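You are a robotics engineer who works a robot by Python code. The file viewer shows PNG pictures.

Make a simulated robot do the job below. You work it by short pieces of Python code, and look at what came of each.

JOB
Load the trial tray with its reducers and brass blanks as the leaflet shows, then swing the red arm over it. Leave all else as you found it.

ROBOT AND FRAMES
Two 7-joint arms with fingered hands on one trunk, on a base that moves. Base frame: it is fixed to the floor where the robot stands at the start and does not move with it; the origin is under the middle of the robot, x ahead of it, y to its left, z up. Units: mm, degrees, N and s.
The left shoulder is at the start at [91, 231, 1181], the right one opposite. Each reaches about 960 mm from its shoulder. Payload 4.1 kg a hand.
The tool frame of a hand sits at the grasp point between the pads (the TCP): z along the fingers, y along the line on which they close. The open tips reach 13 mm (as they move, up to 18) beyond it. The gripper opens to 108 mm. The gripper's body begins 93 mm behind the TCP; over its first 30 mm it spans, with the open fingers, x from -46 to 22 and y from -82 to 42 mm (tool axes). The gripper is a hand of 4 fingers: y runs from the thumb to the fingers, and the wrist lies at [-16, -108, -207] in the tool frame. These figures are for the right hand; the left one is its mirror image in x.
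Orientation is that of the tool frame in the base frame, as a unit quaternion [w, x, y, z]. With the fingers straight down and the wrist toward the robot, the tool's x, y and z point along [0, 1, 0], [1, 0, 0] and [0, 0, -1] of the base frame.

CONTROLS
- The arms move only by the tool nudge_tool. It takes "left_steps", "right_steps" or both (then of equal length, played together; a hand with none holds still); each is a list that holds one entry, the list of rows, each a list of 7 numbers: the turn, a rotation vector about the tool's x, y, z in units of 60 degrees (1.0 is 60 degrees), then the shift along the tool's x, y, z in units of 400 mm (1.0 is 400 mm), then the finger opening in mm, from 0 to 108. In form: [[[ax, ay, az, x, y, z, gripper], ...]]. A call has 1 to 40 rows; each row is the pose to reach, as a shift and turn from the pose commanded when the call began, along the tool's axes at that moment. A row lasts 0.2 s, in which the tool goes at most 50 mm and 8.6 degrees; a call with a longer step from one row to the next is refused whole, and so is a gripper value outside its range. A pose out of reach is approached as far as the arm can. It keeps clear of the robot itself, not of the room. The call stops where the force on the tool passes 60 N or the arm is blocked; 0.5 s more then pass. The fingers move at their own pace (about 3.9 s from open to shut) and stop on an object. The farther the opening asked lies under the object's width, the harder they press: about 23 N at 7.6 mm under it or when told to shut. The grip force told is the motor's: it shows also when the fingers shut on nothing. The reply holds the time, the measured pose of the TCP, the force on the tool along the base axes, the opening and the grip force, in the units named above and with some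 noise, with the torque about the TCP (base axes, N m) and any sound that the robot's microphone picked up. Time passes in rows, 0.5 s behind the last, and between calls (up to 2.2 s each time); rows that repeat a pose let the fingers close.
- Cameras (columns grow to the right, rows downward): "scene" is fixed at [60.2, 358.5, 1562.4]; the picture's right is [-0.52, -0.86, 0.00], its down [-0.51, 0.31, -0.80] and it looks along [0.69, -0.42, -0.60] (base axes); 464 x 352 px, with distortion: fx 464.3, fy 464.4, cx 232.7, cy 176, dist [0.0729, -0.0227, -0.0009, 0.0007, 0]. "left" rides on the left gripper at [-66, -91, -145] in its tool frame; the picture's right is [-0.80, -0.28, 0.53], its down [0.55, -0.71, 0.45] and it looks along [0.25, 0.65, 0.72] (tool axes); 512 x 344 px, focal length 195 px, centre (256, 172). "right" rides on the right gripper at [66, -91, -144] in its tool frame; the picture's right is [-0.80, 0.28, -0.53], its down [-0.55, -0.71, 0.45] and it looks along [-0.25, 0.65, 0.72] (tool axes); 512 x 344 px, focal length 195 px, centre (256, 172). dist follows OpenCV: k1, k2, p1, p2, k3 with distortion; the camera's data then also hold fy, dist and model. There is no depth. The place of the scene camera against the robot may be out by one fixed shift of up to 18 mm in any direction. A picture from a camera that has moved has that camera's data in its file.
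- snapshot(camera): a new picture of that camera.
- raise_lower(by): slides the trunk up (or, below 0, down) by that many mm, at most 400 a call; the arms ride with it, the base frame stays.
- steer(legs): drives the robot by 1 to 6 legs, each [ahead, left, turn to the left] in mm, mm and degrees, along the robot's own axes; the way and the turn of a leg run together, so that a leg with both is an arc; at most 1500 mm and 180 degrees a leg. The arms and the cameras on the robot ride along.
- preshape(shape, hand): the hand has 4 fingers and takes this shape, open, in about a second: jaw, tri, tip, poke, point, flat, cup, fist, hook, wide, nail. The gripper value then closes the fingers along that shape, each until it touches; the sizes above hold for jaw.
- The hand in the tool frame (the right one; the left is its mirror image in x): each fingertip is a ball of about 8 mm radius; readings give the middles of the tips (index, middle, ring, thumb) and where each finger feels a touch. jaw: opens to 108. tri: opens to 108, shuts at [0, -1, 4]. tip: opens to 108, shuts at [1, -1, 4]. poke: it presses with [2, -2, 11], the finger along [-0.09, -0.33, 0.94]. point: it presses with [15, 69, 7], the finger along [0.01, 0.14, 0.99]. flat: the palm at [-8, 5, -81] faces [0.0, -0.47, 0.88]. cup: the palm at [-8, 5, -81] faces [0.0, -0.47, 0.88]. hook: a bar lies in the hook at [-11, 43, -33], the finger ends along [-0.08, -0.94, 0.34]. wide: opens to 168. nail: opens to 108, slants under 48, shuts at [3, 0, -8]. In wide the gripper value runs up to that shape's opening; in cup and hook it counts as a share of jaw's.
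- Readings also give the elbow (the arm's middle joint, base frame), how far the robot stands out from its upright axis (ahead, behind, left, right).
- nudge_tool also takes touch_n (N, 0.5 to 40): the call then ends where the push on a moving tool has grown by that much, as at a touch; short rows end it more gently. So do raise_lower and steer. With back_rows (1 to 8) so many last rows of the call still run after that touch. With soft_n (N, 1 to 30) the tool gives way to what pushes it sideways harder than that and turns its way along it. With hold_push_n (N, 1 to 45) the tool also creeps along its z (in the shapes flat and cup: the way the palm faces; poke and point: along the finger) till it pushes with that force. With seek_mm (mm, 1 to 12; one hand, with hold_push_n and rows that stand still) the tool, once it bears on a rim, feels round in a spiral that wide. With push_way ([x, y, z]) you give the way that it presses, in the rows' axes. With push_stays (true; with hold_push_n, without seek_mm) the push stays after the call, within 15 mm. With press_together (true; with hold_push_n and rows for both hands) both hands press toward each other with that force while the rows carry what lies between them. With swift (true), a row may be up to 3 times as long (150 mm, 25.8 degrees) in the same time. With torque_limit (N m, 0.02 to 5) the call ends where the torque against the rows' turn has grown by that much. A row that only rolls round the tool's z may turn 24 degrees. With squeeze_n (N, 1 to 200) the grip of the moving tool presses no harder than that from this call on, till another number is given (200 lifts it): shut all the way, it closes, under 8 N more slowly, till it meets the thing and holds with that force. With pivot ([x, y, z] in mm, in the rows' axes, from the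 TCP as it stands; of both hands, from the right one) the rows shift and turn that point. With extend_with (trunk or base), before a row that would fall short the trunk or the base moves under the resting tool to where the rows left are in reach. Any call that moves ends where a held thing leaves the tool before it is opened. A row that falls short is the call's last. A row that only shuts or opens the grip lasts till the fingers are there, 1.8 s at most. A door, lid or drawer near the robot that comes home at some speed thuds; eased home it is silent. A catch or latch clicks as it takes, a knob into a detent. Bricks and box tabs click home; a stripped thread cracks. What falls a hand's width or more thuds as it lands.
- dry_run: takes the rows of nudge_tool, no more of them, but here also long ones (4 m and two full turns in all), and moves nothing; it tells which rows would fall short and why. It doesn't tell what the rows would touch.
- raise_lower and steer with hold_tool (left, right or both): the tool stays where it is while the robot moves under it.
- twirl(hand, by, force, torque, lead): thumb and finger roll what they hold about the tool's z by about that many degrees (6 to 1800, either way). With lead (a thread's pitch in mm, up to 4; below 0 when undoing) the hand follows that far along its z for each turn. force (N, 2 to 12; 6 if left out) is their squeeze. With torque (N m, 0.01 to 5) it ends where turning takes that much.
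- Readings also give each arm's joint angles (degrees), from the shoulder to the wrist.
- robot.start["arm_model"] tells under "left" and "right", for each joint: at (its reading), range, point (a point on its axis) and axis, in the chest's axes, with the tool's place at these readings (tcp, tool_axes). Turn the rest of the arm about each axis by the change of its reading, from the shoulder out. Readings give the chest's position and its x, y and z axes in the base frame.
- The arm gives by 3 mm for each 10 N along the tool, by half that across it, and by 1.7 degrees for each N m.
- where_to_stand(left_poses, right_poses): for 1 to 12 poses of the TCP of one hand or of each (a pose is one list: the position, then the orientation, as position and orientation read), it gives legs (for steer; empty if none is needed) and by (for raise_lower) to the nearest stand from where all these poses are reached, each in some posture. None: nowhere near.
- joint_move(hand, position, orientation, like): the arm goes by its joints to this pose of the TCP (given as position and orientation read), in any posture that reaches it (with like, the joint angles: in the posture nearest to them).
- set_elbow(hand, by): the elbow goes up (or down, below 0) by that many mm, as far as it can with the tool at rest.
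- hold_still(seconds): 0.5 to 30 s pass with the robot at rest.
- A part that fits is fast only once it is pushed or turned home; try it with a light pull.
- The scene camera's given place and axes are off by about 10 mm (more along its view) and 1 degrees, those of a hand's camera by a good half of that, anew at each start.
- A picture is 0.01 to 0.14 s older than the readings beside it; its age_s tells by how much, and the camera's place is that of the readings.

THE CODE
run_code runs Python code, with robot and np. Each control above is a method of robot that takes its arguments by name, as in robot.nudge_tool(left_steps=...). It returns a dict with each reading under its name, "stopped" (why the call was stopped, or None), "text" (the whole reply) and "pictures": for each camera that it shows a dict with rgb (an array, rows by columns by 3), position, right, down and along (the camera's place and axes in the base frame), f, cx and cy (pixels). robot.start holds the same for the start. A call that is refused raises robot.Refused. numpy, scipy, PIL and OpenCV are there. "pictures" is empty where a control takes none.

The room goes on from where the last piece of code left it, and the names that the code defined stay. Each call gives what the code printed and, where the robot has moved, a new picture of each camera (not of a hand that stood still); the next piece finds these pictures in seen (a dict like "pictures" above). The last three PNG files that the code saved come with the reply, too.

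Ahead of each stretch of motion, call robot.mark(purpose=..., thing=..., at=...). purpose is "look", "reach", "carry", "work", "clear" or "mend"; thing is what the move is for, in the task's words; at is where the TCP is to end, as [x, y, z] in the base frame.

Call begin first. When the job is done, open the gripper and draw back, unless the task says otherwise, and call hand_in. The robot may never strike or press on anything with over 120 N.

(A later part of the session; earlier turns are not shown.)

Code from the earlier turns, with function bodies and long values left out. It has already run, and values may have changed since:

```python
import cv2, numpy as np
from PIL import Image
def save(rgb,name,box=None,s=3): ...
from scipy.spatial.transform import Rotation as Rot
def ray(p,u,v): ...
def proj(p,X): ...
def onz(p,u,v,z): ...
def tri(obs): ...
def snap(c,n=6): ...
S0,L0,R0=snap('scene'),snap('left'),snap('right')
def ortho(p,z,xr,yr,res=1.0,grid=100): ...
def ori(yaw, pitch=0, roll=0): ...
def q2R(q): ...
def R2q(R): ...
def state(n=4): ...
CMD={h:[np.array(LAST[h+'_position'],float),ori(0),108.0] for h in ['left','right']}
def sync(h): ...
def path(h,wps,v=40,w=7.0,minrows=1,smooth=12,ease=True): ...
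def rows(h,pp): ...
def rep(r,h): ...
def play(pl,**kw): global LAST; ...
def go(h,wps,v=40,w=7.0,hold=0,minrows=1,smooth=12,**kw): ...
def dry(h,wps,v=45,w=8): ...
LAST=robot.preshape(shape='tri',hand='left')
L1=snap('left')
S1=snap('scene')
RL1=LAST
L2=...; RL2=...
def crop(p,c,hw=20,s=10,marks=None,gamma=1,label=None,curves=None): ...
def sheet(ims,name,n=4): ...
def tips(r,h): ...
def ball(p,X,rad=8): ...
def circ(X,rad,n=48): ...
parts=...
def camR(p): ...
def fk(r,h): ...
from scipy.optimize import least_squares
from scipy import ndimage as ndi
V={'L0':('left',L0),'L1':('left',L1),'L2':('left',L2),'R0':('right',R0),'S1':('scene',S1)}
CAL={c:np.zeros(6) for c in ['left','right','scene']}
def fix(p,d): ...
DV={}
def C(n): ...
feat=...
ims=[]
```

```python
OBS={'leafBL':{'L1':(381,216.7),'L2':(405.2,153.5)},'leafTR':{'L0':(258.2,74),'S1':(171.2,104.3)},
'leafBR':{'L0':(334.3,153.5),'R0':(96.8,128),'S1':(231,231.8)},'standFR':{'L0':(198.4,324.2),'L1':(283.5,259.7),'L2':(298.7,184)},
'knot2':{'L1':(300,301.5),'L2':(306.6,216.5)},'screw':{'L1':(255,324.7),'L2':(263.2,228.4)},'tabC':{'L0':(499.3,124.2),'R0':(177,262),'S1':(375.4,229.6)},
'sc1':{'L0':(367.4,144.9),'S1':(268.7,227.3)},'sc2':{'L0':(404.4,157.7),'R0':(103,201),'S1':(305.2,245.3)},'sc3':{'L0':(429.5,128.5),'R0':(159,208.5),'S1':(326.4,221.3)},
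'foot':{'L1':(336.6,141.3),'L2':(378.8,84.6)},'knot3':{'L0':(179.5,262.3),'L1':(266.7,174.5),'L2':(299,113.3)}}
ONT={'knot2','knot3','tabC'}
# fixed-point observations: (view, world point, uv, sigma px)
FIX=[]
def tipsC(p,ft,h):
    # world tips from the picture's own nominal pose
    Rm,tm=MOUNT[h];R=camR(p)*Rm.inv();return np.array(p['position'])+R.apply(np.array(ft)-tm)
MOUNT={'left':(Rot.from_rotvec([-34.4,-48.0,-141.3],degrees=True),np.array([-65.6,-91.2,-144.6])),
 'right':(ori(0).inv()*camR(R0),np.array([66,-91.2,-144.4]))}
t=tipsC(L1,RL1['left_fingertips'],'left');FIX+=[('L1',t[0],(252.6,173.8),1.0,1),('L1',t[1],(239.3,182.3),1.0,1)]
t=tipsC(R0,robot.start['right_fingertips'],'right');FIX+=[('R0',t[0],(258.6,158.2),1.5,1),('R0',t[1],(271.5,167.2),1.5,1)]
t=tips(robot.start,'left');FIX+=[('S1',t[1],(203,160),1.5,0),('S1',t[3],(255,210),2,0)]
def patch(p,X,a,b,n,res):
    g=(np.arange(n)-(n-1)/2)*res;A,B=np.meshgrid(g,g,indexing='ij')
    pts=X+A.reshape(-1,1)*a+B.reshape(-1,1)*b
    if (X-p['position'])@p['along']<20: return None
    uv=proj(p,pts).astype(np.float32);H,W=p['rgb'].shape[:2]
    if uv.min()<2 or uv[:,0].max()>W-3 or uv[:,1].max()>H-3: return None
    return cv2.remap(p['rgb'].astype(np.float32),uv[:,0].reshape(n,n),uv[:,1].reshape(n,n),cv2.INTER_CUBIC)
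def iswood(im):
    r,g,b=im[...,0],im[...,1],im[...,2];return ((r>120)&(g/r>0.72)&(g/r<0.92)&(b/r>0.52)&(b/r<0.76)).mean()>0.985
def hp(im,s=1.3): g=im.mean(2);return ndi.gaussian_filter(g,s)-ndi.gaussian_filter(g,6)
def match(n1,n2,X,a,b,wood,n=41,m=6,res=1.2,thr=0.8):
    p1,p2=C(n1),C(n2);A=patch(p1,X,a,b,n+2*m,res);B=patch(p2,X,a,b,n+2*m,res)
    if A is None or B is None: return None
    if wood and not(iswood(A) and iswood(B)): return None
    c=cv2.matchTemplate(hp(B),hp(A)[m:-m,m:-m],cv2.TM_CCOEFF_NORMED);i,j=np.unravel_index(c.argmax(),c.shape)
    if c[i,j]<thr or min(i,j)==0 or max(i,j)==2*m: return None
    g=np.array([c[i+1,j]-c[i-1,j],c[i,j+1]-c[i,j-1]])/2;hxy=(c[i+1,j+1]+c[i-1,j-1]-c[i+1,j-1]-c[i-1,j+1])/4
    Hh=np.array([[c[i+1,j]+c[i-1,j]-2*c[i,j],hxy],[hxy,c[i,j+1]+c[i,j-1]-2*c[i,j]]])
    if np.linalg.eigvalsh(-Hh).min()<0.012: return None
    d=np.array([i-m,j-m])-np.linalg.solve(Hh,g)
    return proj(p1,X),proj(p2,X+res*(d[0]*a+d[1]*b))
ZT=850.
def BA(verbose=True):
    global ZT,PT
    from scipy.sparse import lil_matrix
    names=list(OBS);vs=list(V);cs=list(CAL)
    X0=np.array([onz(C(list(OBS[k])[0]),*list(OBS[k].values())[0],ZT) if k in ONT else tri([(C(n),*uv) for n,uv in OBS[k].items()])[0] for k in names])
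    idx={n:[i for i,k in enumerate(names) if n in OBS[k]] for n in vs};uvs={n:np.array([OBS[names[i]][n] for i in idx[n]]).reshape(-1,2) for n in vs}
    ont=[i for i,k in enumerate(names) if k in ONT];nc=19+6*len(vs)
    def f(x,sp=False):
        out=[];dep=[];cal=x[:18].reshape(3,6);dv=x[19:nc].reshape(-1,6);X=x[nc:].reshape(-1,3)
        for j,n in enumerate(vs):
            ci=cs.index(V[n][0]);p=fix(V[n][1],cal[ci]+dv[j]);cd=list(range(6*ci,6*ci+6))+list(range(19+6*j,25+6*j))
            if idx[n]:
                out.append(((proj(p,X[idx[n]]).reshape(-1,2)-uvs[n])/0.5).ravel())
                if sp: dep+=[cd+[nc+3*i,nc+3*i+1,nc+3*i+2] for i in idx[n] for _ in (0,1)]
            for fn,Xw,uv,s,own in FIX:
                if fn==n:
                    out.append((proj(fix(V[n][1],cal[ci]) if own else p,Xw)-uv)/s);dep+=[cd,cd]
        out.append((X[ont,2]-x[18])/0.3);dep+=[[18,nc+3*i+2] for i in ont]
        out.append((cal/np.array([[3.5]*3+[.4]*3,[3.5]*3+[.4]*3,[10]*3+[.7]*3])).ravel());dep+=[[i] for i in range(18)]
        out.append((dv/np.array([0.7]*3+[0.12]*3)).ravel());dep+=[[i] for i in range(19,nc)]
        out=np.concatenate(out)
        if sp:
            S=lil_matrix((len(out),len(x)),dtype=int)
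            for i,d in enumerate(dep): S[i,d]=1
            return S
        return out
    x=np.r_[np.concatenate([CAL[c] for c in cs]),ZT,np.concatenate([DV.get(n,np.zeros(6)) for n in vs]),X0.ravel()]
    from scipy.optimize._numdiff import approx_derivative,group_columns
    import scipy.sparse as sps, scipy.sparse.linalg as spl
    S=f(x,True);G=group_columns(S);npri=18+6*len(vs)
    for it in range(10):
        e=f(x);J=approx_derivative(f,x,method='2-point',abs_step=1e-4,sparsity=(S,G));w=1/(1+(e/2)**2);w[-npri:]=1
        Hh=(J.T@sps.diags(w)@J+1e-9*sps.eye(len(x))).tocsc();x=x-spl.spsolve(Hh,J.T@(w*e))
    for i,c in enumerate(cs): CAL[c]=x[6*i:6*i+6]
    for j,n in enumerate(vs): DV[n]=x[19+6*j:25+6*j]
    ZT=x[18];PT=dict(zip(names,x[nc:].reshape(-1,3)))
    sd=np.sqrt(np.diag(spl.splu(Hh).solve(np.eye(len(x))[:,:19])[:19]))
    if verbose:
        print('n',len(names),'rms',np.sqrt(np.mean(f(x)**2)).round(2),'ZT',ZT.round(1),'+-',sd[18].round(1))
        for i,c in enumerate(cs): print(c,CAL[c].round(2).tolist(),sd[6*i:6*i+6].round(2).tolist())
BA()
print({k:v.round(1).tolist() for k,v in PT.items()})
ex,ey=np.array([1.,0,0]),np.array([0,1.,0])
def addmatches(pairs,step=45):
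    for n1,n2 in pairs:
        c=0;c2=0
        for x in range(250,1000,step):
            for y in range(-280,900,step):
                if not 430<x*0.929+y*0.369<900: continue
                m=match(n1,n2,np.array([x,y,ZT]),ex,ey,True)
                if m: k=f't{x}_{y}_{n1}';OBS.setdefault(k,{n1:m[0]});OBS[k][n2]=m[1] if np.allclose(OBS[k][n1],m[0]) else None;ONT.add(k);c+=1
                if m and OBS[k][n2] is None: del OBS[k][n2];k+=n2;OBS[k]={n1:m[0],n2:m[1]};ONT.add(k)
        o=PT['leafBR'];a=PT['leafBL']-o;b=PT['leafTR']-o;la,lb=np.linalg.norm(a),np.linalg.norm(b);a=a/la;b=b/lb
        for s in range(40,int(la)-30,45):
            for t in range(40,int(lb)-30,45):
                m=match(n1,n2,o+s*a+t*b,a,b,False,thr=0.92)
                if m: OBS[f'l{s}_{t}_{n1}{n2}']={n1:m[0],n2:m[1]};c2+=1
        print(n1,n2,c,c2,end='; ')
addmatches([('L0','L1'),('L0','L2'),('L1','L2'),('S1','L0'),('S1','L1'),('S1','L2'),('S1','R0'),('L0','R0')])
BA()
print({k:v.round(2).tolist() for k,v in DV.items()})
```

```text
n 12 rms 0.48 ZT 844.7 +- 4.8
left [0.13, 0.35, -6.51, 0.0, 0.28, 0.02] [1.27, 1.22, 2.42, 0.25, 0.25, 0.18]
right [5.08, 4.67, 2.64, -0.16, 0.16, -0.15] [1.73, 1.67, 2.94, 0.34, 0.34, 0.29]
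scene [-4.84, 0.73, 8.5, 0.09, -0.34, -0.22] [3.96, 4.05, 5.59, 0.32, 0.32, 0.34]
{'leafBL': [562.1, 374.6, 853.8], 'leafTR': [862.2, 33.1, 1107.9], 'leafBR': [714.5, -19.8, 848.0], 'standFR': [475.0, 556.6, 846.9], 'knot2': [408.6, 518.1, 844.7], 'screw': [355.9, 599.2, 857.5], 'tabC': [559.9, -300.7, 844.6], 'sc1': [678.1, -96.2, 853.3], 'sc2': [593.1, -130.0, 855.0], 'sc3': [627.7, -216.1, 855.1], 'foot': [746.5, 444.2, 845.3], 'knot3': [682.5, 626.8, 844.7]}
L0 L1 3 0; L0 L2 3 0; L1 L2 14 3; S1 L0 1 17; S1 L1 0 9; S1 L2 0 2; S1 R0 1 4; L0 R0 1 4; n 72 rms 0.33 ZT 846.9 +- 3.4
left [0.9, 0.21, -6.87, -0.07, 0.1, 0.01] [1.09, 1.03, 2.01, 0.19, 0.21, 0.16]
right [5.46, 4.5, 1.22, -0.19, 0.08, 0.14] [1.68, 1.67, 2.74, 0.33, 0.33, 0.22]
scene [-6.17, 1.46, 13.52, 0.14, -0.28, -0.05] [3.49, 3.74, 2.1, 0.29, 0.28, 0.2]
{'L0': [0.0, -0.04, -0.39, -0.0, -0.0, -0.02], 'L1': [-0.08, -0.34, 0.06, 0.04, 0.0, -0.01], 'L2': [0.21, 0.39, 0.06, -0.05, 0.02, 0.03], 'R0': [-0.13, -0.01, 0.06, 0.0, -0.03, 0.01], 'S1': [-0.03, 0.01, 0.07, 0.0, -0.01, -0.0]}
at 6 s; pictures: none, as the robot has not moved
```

```python
def gam(im,g=0.5): return (255*(im/255.)**g).astype(np.uint8)
print('tray rail',tri([(C('S1'),298,269.8),(C('L0'),396.3,188.8),(C('R0'),25.8,205.7)]))
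ims=[gam(ortho(C(n),870,(450,690),(-70,190),0.4,50),0.5) for n in ['S1','L0','R0']]
sheet(ims,'a.png',2)
ims=[ortho(C('L2'),ZT+18,(x-35,x+35),(y-35,y+35),0.2,10) for x,y in [(353,385),(340,500),(438,368),(483,468)]]
ims+=[ortho(C(n),ZT+18,(x-35,x+35),(y-35,y+35),0.2,10) for n,x,y in [('L2',695,570),('L1',695,570),('L1',438,368),('L1',483,468)]]
sheet(ims,'b.png',4)
sheet([crop(S1,(237,290),48,12,gamma=0.5)],'c.png',1)
```

```text
tray rail (array([534.6, -63.1, 875.2]), array([1.1, 1.4, 0.8]))
at 6 s; pictures: a.png, b.png, c.png
```

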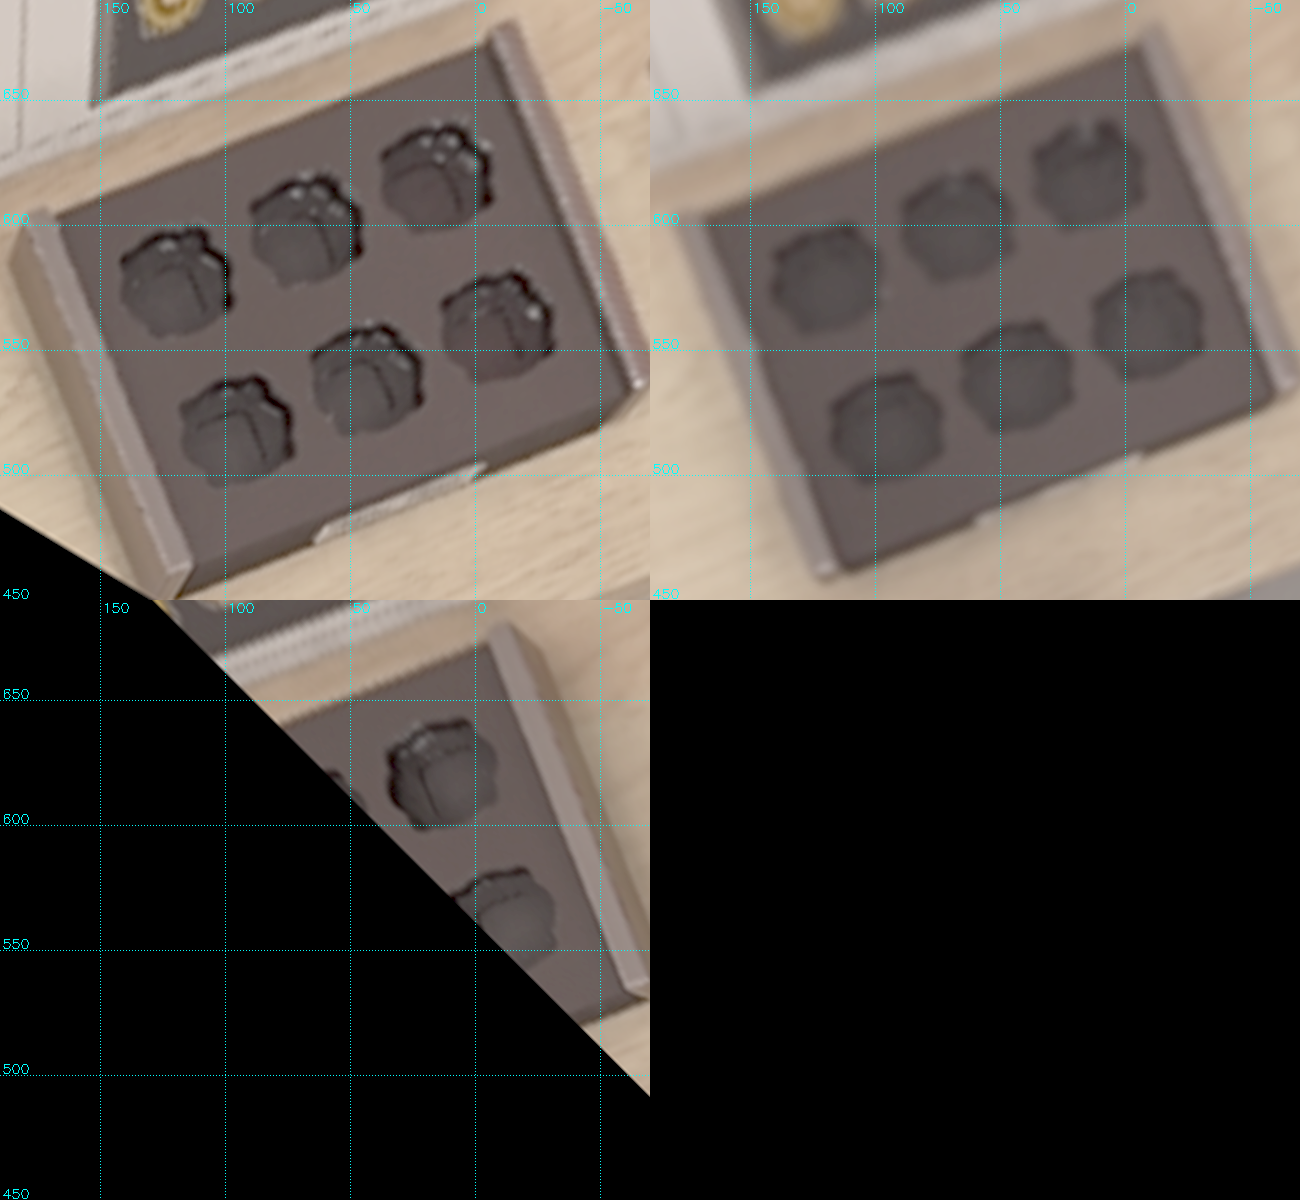

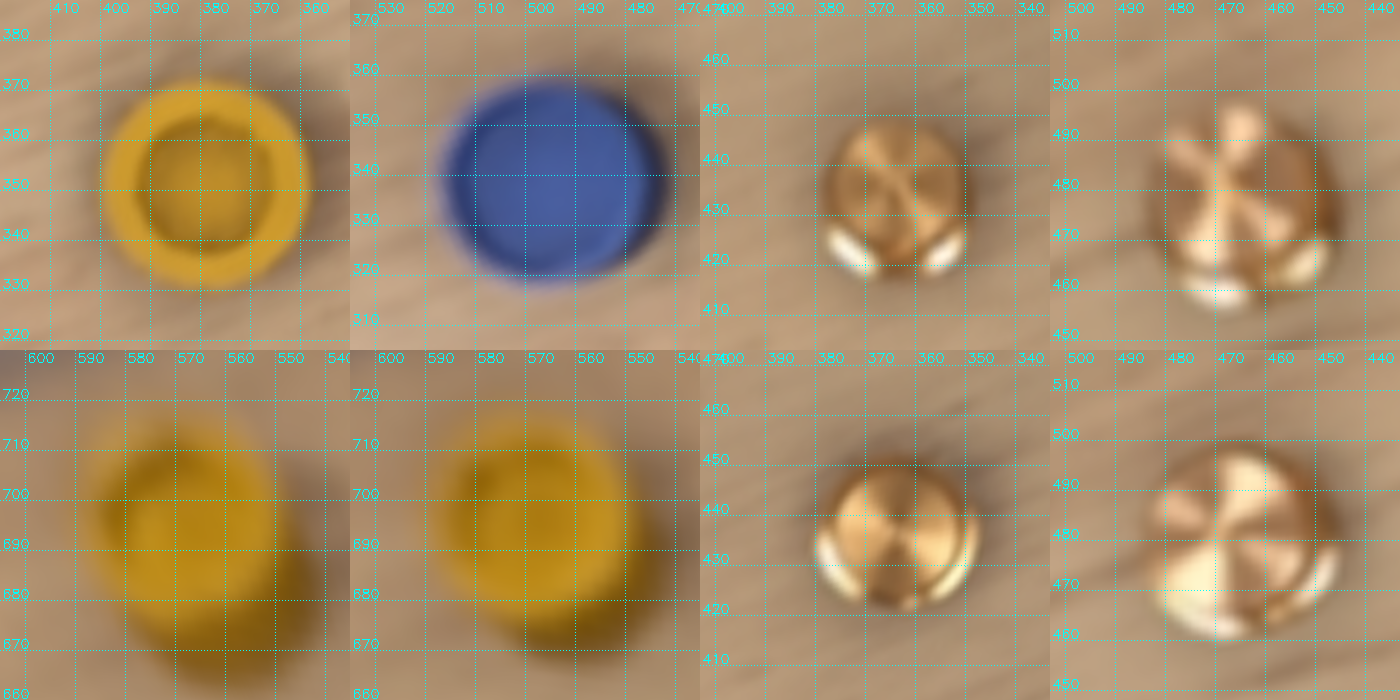

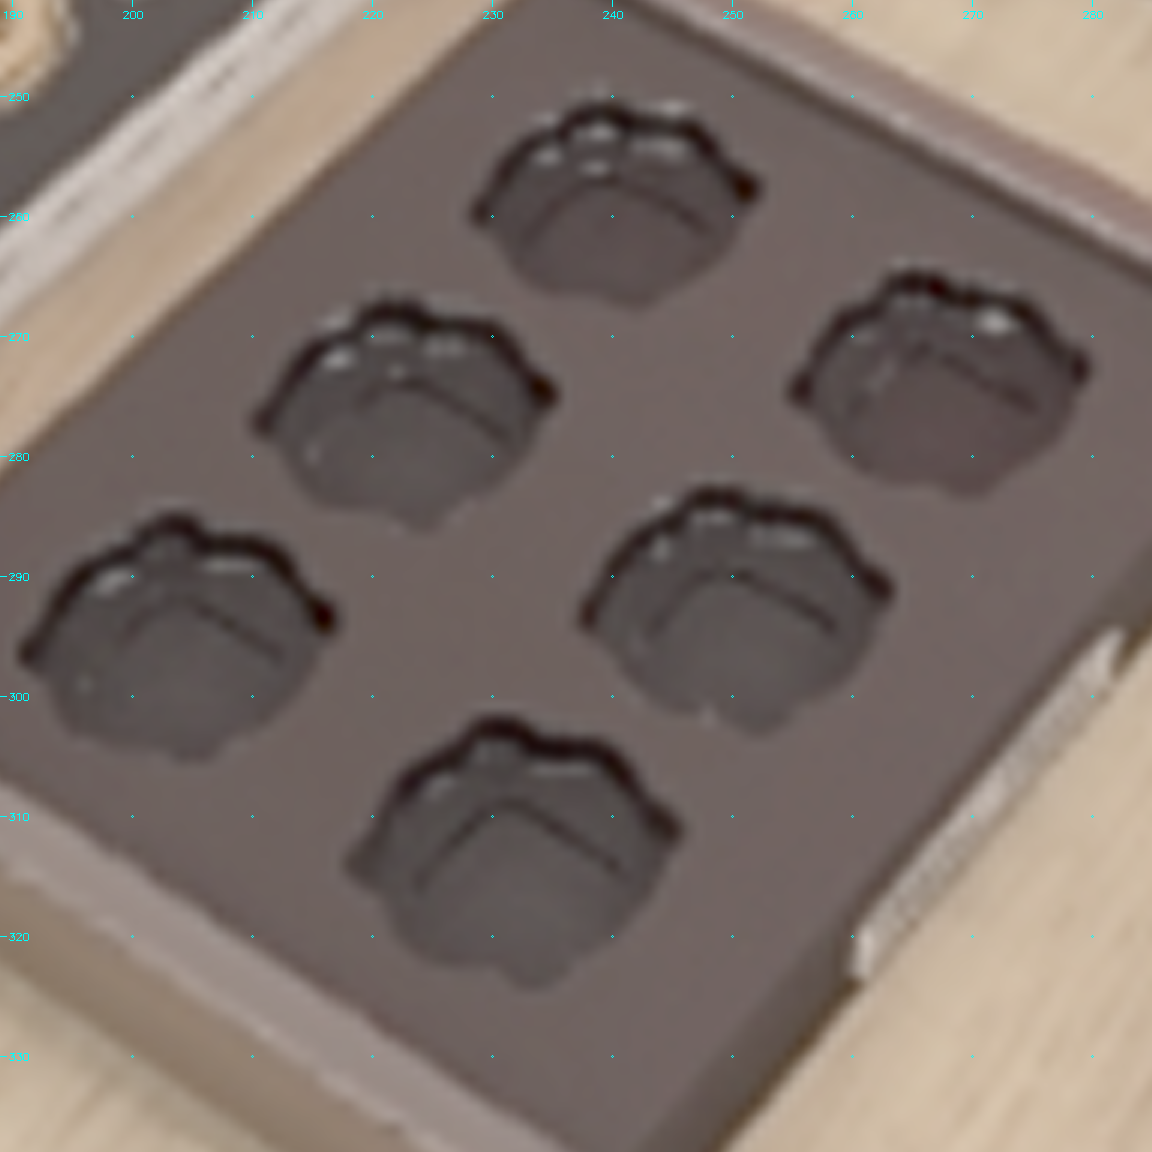

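```python
s,l,r_=C('S1'),C('L0'),C('R0')
o=-1/3
def T3(*a): return tri([(p,u/3+o,v/3+o) for p,u,v in a])
print('knob top',T3((s,674,289),(l,907,134),(r_,559,35)))
print('knob bot',T3((s,675,338),(l,920,177),(r_,545,100)))
print('finger L',T3((s,634,525),(l,945,328)))
print('finger R',T3((s,673,498),(l,972,293)))
print('elbow Lface',T3((s,863,452),(l,1121,246)))
print('wrist Lface',T3((s,629,393),(l,905,237)))
print('blueB',T3((s,645,552),(l,966,339)))
print('M2',T3((s,751,634),(l,1052,398)),onz(s,250,215.5,ZT+5))
print('S2',T3((s,796,567),(l,1093,317),(r_,550,434)),onz(s,265,189.5,ZT+5))
print({k:PT[k] for k in ['leafBR','leafBL','leafTR','sc1','sc2','sc3']})
print('tool holder top',T3((C('L2'),742,372),(l,410,932)))
print('stand top corner',T3((C('L2'),840,366),(C('L1'),752,581),(l,492,857)))
dry('left',[([350,378,930],ori(25)),([350,378,865],ori(25)),([350,378,940],ori(25)),([518,95,930],ori(-10)),([518,95,885],ori(-10))])
```

```text
knob top (array([ 837.5,  -79.3, 1107.5]), array([1.2, 1.3, 0.5]))
knob bot (array([ 839.9,  -79. , 1069.6]), array([1. , 0.6, 0.7]))
finger L (array([860.9, -51.9, 899.6]), array([0.1, 0.1]))
finger R (array([872.1, -93.3, 905.3]), array([1.4, 1.4]))
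elbow Lface (array([ 667.5, -122.7, 1052. ]), array([2., 2.]))
wrist Lface (array([ 865.4,  -54.4, 1017. ]), array([0.6, 0.6]))
blueB (array([876.6, -70. , 854.2]), array([1., 1.]))
M2 (array([739.5, -86.1, 859.8]), array([1.1, 1.1])) [735.2 -82.4 851.9]
S2 (array([ 801.7, -169.3,  849.9]), array([0.5, 0.8, 0.3])) [ 796.8 -165.3  851.9]
{'leafBR': array([714.3, -18.7, 849.9]), 'leafBL': array([562.5, 375.1, 852. ]), 'leafTR': array([ 856.9,   34.3, 1110.6]), 'sc1': array([676.8, -94.1, 856.1]), 'sc2': array([ 593.1, -128.3,  856.4]), 'sc3': array([ 627.8, -214.4,  855.6])}
tool holder top (array([546.8, 653. , 975.8]), array([1.9, 1.9]))
stand top corner (array([598.8, 620.6, 914.9]), array([0.6, 0.6, 0.2]))
left hand would fall short: row 4, 5, 6, 7, 8, 9, 10, 13, 14, 15, 16, 17 (row 4: joint 2, 4 at its end (1 is at the shoulder); short by 43.0 mm and 5.0 degrees; another posture of the arm reaches the last pose; with extend_with the robot looks for a place from which the rows are in reach)
left fingertips at the last pose, as now bent (base frame): [[558.0, 80.0, 881.0], [560.0, 98.0, 881.0], [514.0, 125.0, 944.0], [477.0, 108.0, 882.0]]
at 6 s; pictures: scene
```

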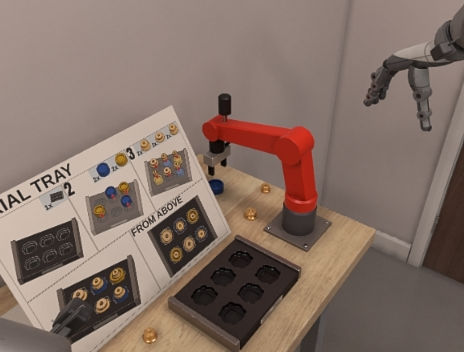

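```python
def pose(p,R): return [float(a) for a in p]+R2q(R)
Lp=[pose([350,378,865],ori(20)),pose([339,496,865],ori(35)),pose([695,569,865],ori(30)),pose([518,95,875],ori(-5)),pose([620,15,875],ori(-10)),pose([560,-8,875],ori(-10)),pose([436,364,865],ori(20)),pose([480,465,865],ori(30)),pose([573,550,865],ori(22)),pose([560,230,865],ori(10)),pose([350,378,950],ori(20))]
print(robot.where_to_stand(left_poses=Lp)['text'])
def fkq(h,q,all=False):
    m=robot.start['arm_model'][h];d=np.radians(np.array(q)-m['at']);R=np.eye(3);t=np.zeros(3);pts=[]
    for i in range(7):
        a=np.array(m['axis'][i]);a=a/np.linalg.norm(a);c=np.array(m['point'][i]);pts.append(R@c+t)
        Q=cv2.Rodrigues(a*d[i])[0];t=R@(c-Q@c)+t;R=R@Q
    out=(R@np.array(m['tcp'])+t,R@np.array(m['tool_axes']).T)
    return out+(np.array(pts),) if all else out
def ik(h,p,R,q0,chest=(4,1,1154.5),head=0):
    m=robot.start['arm_model'][h];rg=np.array(m['range']);mid=rg.mean(1);hf=(rg[:,1]-rg[:,0])/2
    H=Rot.from_euler('z',head,degrees=True);pl=H.inv().apply(np.array(p,float)-chest);Rl=(H.inv()*R).as_matrix()
    def f(q):
        a,b=fkq(h,q);return np.r_[a-pl,200*cv2.Rodrigues(b@Rl.T)[0].ravel(),1.5*((q-mid)/hf)**5,0.004*(q-q0)]
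    s=least_squares(f,np.clip(q0,rg[:,0]+1,rg[:,1]-1),bounds=(rg[:,0],rg[:,1]))
    pts=H.apply(fkq(h,s.x,True)[2])+chest
    return s.x,np.linalg.norm(s.fun[:6]),np.min(hf-abs(s.x-mid)),pts
for dz in (80,130,180):
    print(dz)
    for ps in Lp:
        q,e,mg,pts=ik('left',ps[:3],q2R(ps[3:]),np.array(LAST['left_joint angles']),(4,1,1154.5+dz));print(ps[:3],q,round(e,1),round(mg),pts[3])
```

```text
legs: [[0.0, -75.0, 0.0]]
by: 0.0
80
[350.0, 378.0, 865.0] [ -19.7   69.6   -0.2  142.  -149.8   76.1 -114.6] 0.0 2 [  14.1  598.7 1105.1]
[339.0, 496.0, 865.0] [ -36.8   73.5   16.4  131.2 -144.9   66.4 -111. ] 0.0 13 [ -41.7  602.7 1160. ]
[695.0, 569.0, 865.0] [  64.6   73.2  -89.4   63.4 -106.1   35.4 -128.9] 0.0 43 [ 306.6  554.1 1238. ]
[518.0, 95.0, 875.0] [  80.5   47.4  -94.5  119.8 -141.2   70.6  -80.5] 0.0 23 [ 432.7  411.4 1245.3]
[620.0, 15.0, 875.0] [  86.2   35.5  -96.5   94.8 -131.    56.7  -93.7] 0.0 33 [ 463.7  329.7 1255.2]
[560.0, -8.0, 875.0] [  88.4   32.4  -98.2  104.  -134.4   63.6  -82.5] 0.0 30 [ 468.7  306.8 1262.8]
[436.0, 364.0, 865.0] [  19.2   81.6  -39.2  132.7 -146.7   72.4  -96.8] 0.0 11 [ 160.4  611.2 1178.2]
[480.0, 465.0, 865.0] [  31.4   90.9  -54.9  118.4 -140.3   58.6  -92.5] 0.0 24 [ 165.4  614.9 1245.9]
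[573.0, 550.0, 865.0] [  49.5   89.   -75.5   91.2 -121.1   35.2 -120.5] 0.0 43 [ 204.3  604.  1260.7]
[560.0, 230.0, 865.0] [  71.3   63.   -88.8  115.7 -140.9   66.7  -85.1] 0.0 23 [ 364.9  505.1 1236.5]
[350.0, 378.0, 950.0] [ -19.8   82.1   12.7  144.  -131.    76.8 -111.1] 9.3 0 [  38.6  621.3 1189. ]
130
[350.0, 378.0, 865.0] [ -21.5   61.9   -3.7  137.3 -157.2   72.3 -119.7] 0.0 7 [  -8.5  575.3 1111.1]
[339.0, 496.0, 865.0] [ -33.1   69.1    8.   127.4 -151.8   63.6 -111.4] 0.0 12 [ -42.4  593.2 1175. ]
[695.0, 569.0, 865.0] [  61.3   68.8  -90.7   58.3 -106.8   31.  -127.8] 0.0 44 [ 318.9  543.1 1258.7]
[518.0, 95.0, 875.0] [  76.6   44.2  -97.6  116.1 -147.    68.7  -78.1] 0.0 17 [ 435.6  401.2 1262.7]
[620.0, 15.0, 875.0] [  82.8   32.2  -99.2   91.1 -135.6   54.   -90.9] 0.0 28 [ 465.6  317.2 1275. ]
[560.0, -8.0, 875.0] [  85.    29.2 -101.6  100.3 -139.2   61.3  -79.6] 0.0 25 [ 470.3  293.9 1282. ]
[436.0, 364.0, 865.0] [  15.9   76.7  -41.7  128.7 -153.8   70.2  -97. ] 0.0 10 [ 156.8  604.3 1191.1]
[480.0, 465.0, 865.0] [  24.3   84.8  -51.1  114.6 -146.4   58.2  -92.6] 0.0 18 [ 166.2  612.8 1250.1]
[573.0, 550.0, 865.0] [  48.8   84.5  -79.5   87.5 -127.    31.7 -114.8] 0.0 37 [ 222.5  598.  1286.4]
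[560.0, 230.0, 865.0] [  67.5   59.4  -91.   111.9 -146.5   64.5  -82.4] 0.0 18 [ 371.2  495.2 1255.9]
[350.0, 378.0, 950.0] [ -20.4   65.9    9.4  144.  -143.3   81.7 -121. ] 1.3 0 [   5.1  590.9 1138.7]
180
[350.0, 378.0, 865.0] [ -23.8   52.8   -4.5  131.4 -162.8   67.4 -127.1] 0.0 1 [ -35.4  539.9 1115.8]
[339.0, 496.0, 865.0] [ -30.8   60.2    4.7  122.4 -157.3   61.2 -117.5] 0.0 7 [ -56.4  566.8 1171.3]
[695.0, 569.0, 865.0] [  57.8   63.7  -91.5   51.5 -105.8   26.5 -128.7] 0.0 43 [ 330.1  528.1 1274.7]
[518.0, 95.0, 875.0] [  73.5   40.6 -101.3  111.3 -152.2   66.1  -75.1] 0.0 12 [ 437.7  387.1 1283.5]
[620.0, 15.0, 875.0] [  79.4   28.7 -101.9   86.3 -139.7   51.   -88.3] 0.0 24 [ 464.9  302.7 1294.1]
[560.0, -8.0, 875.0] [  81.7   25.6 -105.    95.5 -143.5   58.6  -76.7] 0.0 20 [ 469.4  279.  1301.1]
[436.0, 364.0, 865.0] [  11.7   71.1  -42.   123.5 -160.    67.4  -98.7] 0.0 4 [ 146.9  593.4 1200.9]
[480.0, 465.0, 865.0] [  19.1   78.7  -48.7  109.8 -152.    56.9  -93.6] 0.0 12 [ 163.6  606.1 1254.9]
[573.0, 550.0, 865.0] [  41.7   79.2  -74.    82.5 -131.8   30.3 -114. ] 0.0 32 [ 227.9  592.8 1294.6]
[560.0, 230.0, 865.0] [  64.5   55.5  -93.9  107.  -151.5   61.7  -79.2] 0.0 13 [ 377.5  481.8 1277.2]
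[350.0, 378.0, 950.0] [ -20.2   67.3   -1.4  140.7 -152.2   75.1 -116.1] 0.0 3 [   7.3  592.2 1191.2]
at 6 s; pictures: scene
```

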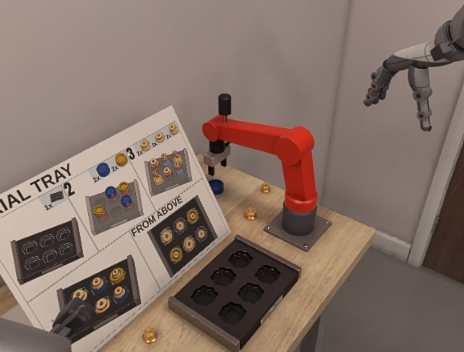

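```python
q0=np.array(LAST['left_joint angles'])
for ch in [(4,1,1154.5),(4,-99,1154.5),(-26,-99,1154.5)]:
    print(ch)
    for p,ys in [([350,378,865],(-40,-20,20,45,80,100)),([350,378,940],(-40,20,45,100)),([339,496,865],(0,35,60)),([695,569,865],(10,30,50)),([518,95,875],(-20,0,22)),([620,15,875],(-20,0,22))]:
        for y in ys:
            q,e,mg,pts=ik('left',p,ori(y),q0,ch);print(p,y,q,round(e,1),round(mg),pts[3])
```

```text
(4, 1, 1154.5)
[350, 378, 865] -40 [ -30.1  132.   -10.7  129.4 -131.3   -6.7 -134.7] 0.0 15 [ 162.7  539.7 1374.8]
[350, 378, 865] -20 [  20.6  116.   -51.7  137.7 -127.7   19.6 -132.1] 0.0 6 [  83.   594.3 1306.3]
[350, 378, 865] 20 [ -19.6   80.1   12.3  144.  -132.2   77.8 -112.3] 8.8 0 [  35.2  619.2 1095.8]
[350, 378, 865] 45 [   6.3   81.   -11.4  144.  -132.2  100.8  -82.6] 17.6 0 [ 122.2  616.9 1093.3]
[350, 378, 865] 80 [  92.1   78.3 -115.2  140.2 -116.3   92.8  -16.9] 0.0 4 [ 301.2  543.3 1266.8]
[350, 378, 865] 100 [  91.4   76.5 -114.1  133.4 -104.2   93.3   -5. ] 0.0 11 [ 311.4  537.4 1262.5]
[350, 378, 940] -40 [ -11.4  144.3  -22.8  134.  -141.1  -14.6 -115.3] 0.0 3 [ 136.5  477.7 1449.4]
[350, 378, 940] 20 [  -6.3  130.2   -8.2  144.  -119.9   44.5  -82.8] 15.1 0 [ 113.4  537.8 1394.7]
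[350, 378, 940] 45 [  10.4   89.1   -1.7  144.  -116.   101.9  -82.7] 19.3 0 [ 126.2  621.6 1155.9]
[350, 378, 940] 100 [ 105.6   82.4 -117.   135.9  -95.5   96.8  -11.2] 0.0 8 [ 273.2  543.1 1315.7]
[339, 496, 865] 0 [  44.   124.   -84.4  128.4 -124.8   12.9 -129.8] 0.0 16 [  30.2  580.4 1328.9]
[339, 496, 865] 35 [  64.3  119.2  -95.2  139.3 -140.9   51.3  -83.1] 0.0 5 [  43.6  596.1 1296.7]
[339, 496, 865] 60 [ -19.1  112.9   -6.4  136.5 -130.2   71.   -58.6] 0.0 8 [ 103.1  598.5 1290.1]
[695, 569, 865] 10 [  54.5   78.7  -66.4   64.3  -89.6   39.6 -170.2] 0.0 2 [ 264.2  579.3 1153.6]
[695, 569, 865] 30 [  70.    78.8  -87.    68.5 -103.5   42.6 -132.5] 0.0 40 [ 287.7  565.1 1197. ]
[695, 569, 865] 50 [  66.9   75.   -77.1   68.9 -117.2   59.9 -109.5] 0.0 47 [ 303.9  555.9 1179.2]
[518, 95, 875] -20 [  80.2   57.   -82.8  123.1 -129.8   63.9 -105.2] 0.0 21 [ 401.4  461.5 1190.9]
[518, 95, 875] 0 [  91.2   50.   -93.9  123.1 -129.5   73.9  -77.3] 0.0 21 [ 429.9  406.2 1235.8]
[518, 95, 875] 22 [  99.9   41.4 -102.7  118.3 -120.3   80.5  -53.6] 0.0 26 [ 448.3  340.3 1271.8]
[620, 15, 875] -20 [  92.8   41.9  -95.    98.2 -120.1   51.2 -108.7] 0.0 44 [ 451.8  355.8 1231. ]
[620, 15, 875] 0 [  96.    36.8  -97.    97.6 -121.3   64.2  -86.6] 0.0 43 [ 460.5  318.6 1241.8]
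[620, 15, 875] 22 [  97.4   30.9  -97.5   92.5 -116.5   77.2  -69.2] 0.0 38 [ 467.7  278.2 1240.5]
(4, -99, 1154.5)
[350, 378, 865] -40 [ -29.   134.8  -23.1  116.9 -141.4  -24.2 -128.6] 0.0 12 [ 164.3  431.3 1385.2]
[350, 378, 865] -20 [ -13.   129.3  -35.1  122.7 -128.6   -8.5 -129.6] 0.0 18 [ 117.8  451.3 1375.5]
[350, 378, 865] 20 [  72.1  120.3 -103.1  137.4 -139.5   41.1  -99. ] 0.0 7 [  33.5  496.5 1291.4]
[350, 378, 865] 45 [ -14.8  115.8  -12.4  138.4 -135.4   61.3  -65.6] 0.0 6 [ 106.4  491.4 1307.2]
[350, 378, 865] 80 [  67.7  100.8  -90.3  135.8 -124.1   89.   -42.8] 0.0 8 [ 157.9  505.6 1252.4]
[350, 378, 865] 100 [  79.1   95.6 -102.5  129.3 -113.2   93.1  -26.8] 0.0 15 [ 194.5  496.4 1255.1]
[350, 378, 940] -40 [ -11.9  142.9  -34.1  120.8 -149.   -29.6 -115.5] 0.0 4 [ 132.7  389.3 1440.6]
[350, 378, 940] 20 [  60.7  129.2  -81.8  137.3 -117.8   38.9 -114.7] 0.0 7 [  -9.8  470.4 1330.7]
[350, 378, 940] 45 [  22.5  125.8  -40.9  140.4 -121.    56.4  -76. ] 0.0 4 [  60.   463.  1364.7]
[350, 378, 940] 100 [  92.1  102.2 -103.6  131.4 -106.1   99.8  -34.2] 0.0 13 [ 155.2  497.8 1283.7]
[339, 496, 865] 0 [  -8.2  129.2  -48.9  111.  -125.9  -12.7 -120.7] 0.0 18 [ 103.7  454.3 1374.4]
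[339, 496, 865] 35 [  56.2  124.3  -93.9  122.9 -132.1   31.3  -98.8] 0.0 21 [  17.5  483.8 1316.7]
[339, 496, 865] 60 [  40.7  119.4  -74.9  125.8 -130.9   52.7  -72.3] 0.0 18 [  56.2  490.3 1314.3]
[695, 569, 865] 10 [  53.4   79.8  -67.9   56.4  -89.7   35.8 -172. ] 33.0 0 [ 256.6  483.2 1154.4]
[695, 569, 865] 30 [  58.5   77.3  -73.3   50.4  -90.4   40.7 -159. ] 0.0 13 [ 277.8  472.1 1158.4]
[695, 569, 865] 50 [  67.7   75.5  -84.8   51.9 -102.7   48.3 -127.2] 0.0 45 [ 301.5  457.5 1179.9]
[518, 95, 875] -20 [  72.3   73.3  -79.1  124.7 -126.2   54.1 -119. ] 0.0 19 [ 320.   443.6 1194.7]
[518, 95, 875] 0 [  77.    68.   -82.3  127.5 -131.7   70.5  -93.3] 0.0 16 [ 351.   417.3 1200.4]
[518, 95, 875] 22 [  91.8   59.3  -98.6  125.4 -127.2   79.5  -64.2] 0.0 19 [ 396.1  356.2 1250.9]
[620, 15, 875] -20 [  83.8   56.3  -88.2  103.6 -120.    49.9 -120.7] 0.0 40 [ 406.5  352.5 1206.7]
[620, 15, 875] 0 [  87.8   51.7  -91.   105.1 -125.2   63.7  -95.3] 0.0 39 [ 424.2  321.5 1219.7]
[620, 15, 875] 22 [  94.1   45.   -97.7  101.8 -120.8   74.5  -72.7] 0.0 41 [ 443.8  272.1 1243.2]
(-26, -99, 1154.5)
[350, 378, 865] -40 [ -35.2  135.9  -15.   113.3 -142.7  -24.1 -124. ] 0.0 11 [ 153.   427.2 1380.6]
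[350, 378, 865] -20 [ -24.   130.7  -22.6  119.  -129.1   -8.6 -125.2] 0.0 16 [ 114.4  445.9 1374.3]
[350, 378, 865] 20 [  45.5  115.7  -74.3  134.1 -136.8   40.9  -95.7] 0.0 10 [  41.8  498.1 1297.7]
[350, 378, 865] 45 [  -9.5  106.5  -10.7  134.2 -132.    67.8  -76.6] 0.0 10 [  64.6  511.4 1253.2]
[350, 378, 865] 80 [  72.7   97.6  -93.9  131.1 -122.6   88.5  -44.2] 0.0 13 [ 150.1  501.2 1250.8]
[350, 378, 865] 100 [  81.3   92.5 -103.6  124.4 -111.7   92.5  -28.6] 0.0 20 [ 185.2  489.8 1254.7]
[350, 378, 940] -40 [ -17.1  142.6  -26.9  117.3 -150.   -29.2 -111.4] 0.0 4 [ 121.1  389.9 1434.8]
[350, 378, 940] 20 [  52.9  124.6  -72.4  133.9 -116.8   40.  -112.6] 0.0 10 [  -6.3  478.7 1330.1]
[350, 378, 940] 45 [  16.4  121.2  -31.7  135.9 -118.7   59.9  -78.9] 0.0 8 [  49.2  475.6 1344.2]
[350, 378, 940] 100 [  95.3   98.3 -106.7  126.4 -105.2   98.6  -35.2] 0.0 16 [ 150.4  491.3 1287.4]
[339, 496, 865] 0 [  57.4  121.9 -102.7  112.   -89.7    7.9 -172. ] 21.0 0 [  -3.2  490.5 1304.9]
[339, 496, 865] 35 [  50.6  120.5  -86.2  119.9 -129.2   32.8  -99.3] 0.0 24 [  12.7  490.4 1310.9]
[339, 496, 865] 60 [  39.2  115.8  -70.1  122.2 -128.2   55.1  -75. ] 0.0 22 [  43.6  497.3 1299.7]
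[695, 569, 865] 10 [  57.4   75.9  -71.2   50.9  -89.8   35.4 -172. ] 38.9 0 [ 252.4  469.2 1149.9]
[695, 569, 865] 30 [  59.6   71.4  -70.2   40.8  -89.8   42.6 -164.7] 0.0 7 [ 277.8  452.4 1141.5]
[695, 569, 865] 50 [  68.4   69.8  -84.1   42.   -99.9   48.4 -133. ] 0.0 39 [ 300.3  436.7 1165.7]
[518, 95, 875] -20 [  77.1   71.6  -84.6  118.9 -123.7   49.9 -121. ] 0.0 25 [ 303.5  431.7 1208.1]
[518, 95, 875] 0 [  78.4   66.8  -83.5  121.9 -130.1   67.2  -96.4] 0.0 22 [ 327.8  410.5 1203.6]
[518, 95, 875] 22 [  90.5   59.1  -96.8  120.  -126.4   77.5  -69.1] 0.0 24 [ 367.2  356.8 1244.4]
[620, 15, 875] -20 [  85.8   54.3  -91.2   97.  -115.9   45.9 -124.9] 0.0 47 [ 384.5  339.2 1213.1]
[620, 15, 875] 0 [  88.7   50.2  -92.4   98.8 -122.8   60.1  -99.1] 0.0 41 [ 399.3  311.6 1221.7]
[620, 15, 875] 22 [  93.1   44.   -96.7   95.8 -120.    72.5  -77.5] 0.0 43 [ 416.6  268.  1236.1]
at 6 s; pictures: none, as the robot has not moved
```

```python
for y in (100,90,-15):
    print(y)
    dry('left',[([350,378,925],ori(y)),([350,378,865],ori(y)),([355,370,925],ori(y))])
    dry('left',[([350,378,925],ori(y)),([350,378,865],ori(y)),([355,370,925],ori(y)),([500,180,945],ori(max(y-50,-10))),([619,15,920],ori(10))])
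```

```text
100
every row is in reach
left fingertips at the last pose, as now bent (base frame): [[356.0, 416.0, 921.0], [338.0, 412.0, 921.0], [329.0, 359.0, 984.0], [358.0, 330.0, 922.0]]
every row is in reach
left fingertips at the last pose, as now bent (base frame): [[662.0, 15.0, 916.0], [658.0, 33.0, 916.0], [606.0, 42.0, 979.0], [576.0, 13.0, 917.0]]
90
every row is in reach
left fingertips at the last pose, as now bent (base frame): [[363.0, 415.0, 921.0], [345.0, 414.0, 921.0], [327.0, 364.0, 984.0], [350.0, 330.0, 922.0]]
every row is in reach
left fingertips at the last pose, as now bent (base frame): [[662.0, 15.0, 916.0], [658.0, 33.0, 916.0], [606.0, 42.0, 979.0], [576.0, 13.0, 917.0]]
-15
every row is in reach
left fingertips at the last pose, as now bent (base frame): [[394.0, 352.0, 921.0], [397.0, 370.0, 921.0], [354.0, 400.0, 984.0], [315.0, 387.0, 922.0]]
every row is in reach
left fingertips at the last pose, as now bent (base frame): [[662.0, 15.0, 916.0], [658.0, 33.0, 916.0], [606.0, 42.0, 979.0], [576.0, 13.0, 917.0]]
at 6 s; pictures: scene
```

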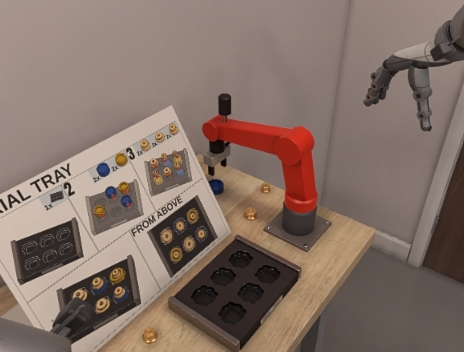

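```python
robot.mark(purpose='reach',thing='yellow reducer',at=[350.5,378.5,866])
go('left',[([352,385,960],ori(85),62),([350.5,378.5,910],ori(90),62)])
RS={}
def look(h,name):
    p=snap(h,5);V[name]=(h,p);RS[name]=(LAST,{k:list(v) for k,v in CMD.items()});return p
look('left','L3');print(LAST['left_joint angles'],LAST['left_fingertips'])
addmatches([('L3','L2'),('L3','L1'),('L3','L0')],30);BA()
save(V['L3'][1]['rgb'],'a.png',None,3)
sheet([ortho(C(n),ZT+20,(x-35,x+35),(y-35,y+35),0.2,10) for n in ('L2','L3') for x,y in [(350,380),(340,500),(438,368),(483,468)]],'b.png')
```

```text
left t 8.5 stop None pos [350.5, 381.7, 911.2] err [0.  3.2 1.2] rerr [0.  0.  0.1] F [-0.8, -0.2, 0.1] gap 62.2 grip 0.1
   left joints allow a turn about the tool's z of [10.0, -260.0]
[70.2, 85.5, -78.2, 139.8, -106.7, 109.8, -20.6] [[-9.4, 37.8, 3.7], [9.3, 38.6, 4.4], [27.6, -8.1, -58.9], [3.8, -39.0, 3.1]]
L3 L2 27 0; L3 L1 28 0; L3 L0 3 0; n 104 rms 0.28 ZT 847.8 +- 2.0
left [0.94, 0.89, -7.43, 0.02, 0.02, 0.01] [0.95, 0.81, 1.27, 0.14, 0.16, 0.15]
right [5.37, 4.47, 0.85, -0.17, 0.02, 0.2] [1.7, 1.68, 2.48, 0.33, 0.32, 0.21]
scene [-5.65, 1.76, 12.94, 0.17, -0.33, -0.01] [3.38, 3.66, 1.96, 0.28, 0.26, 0.2]
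at 9 s; pictures: scene, left, a.png, b.png
```

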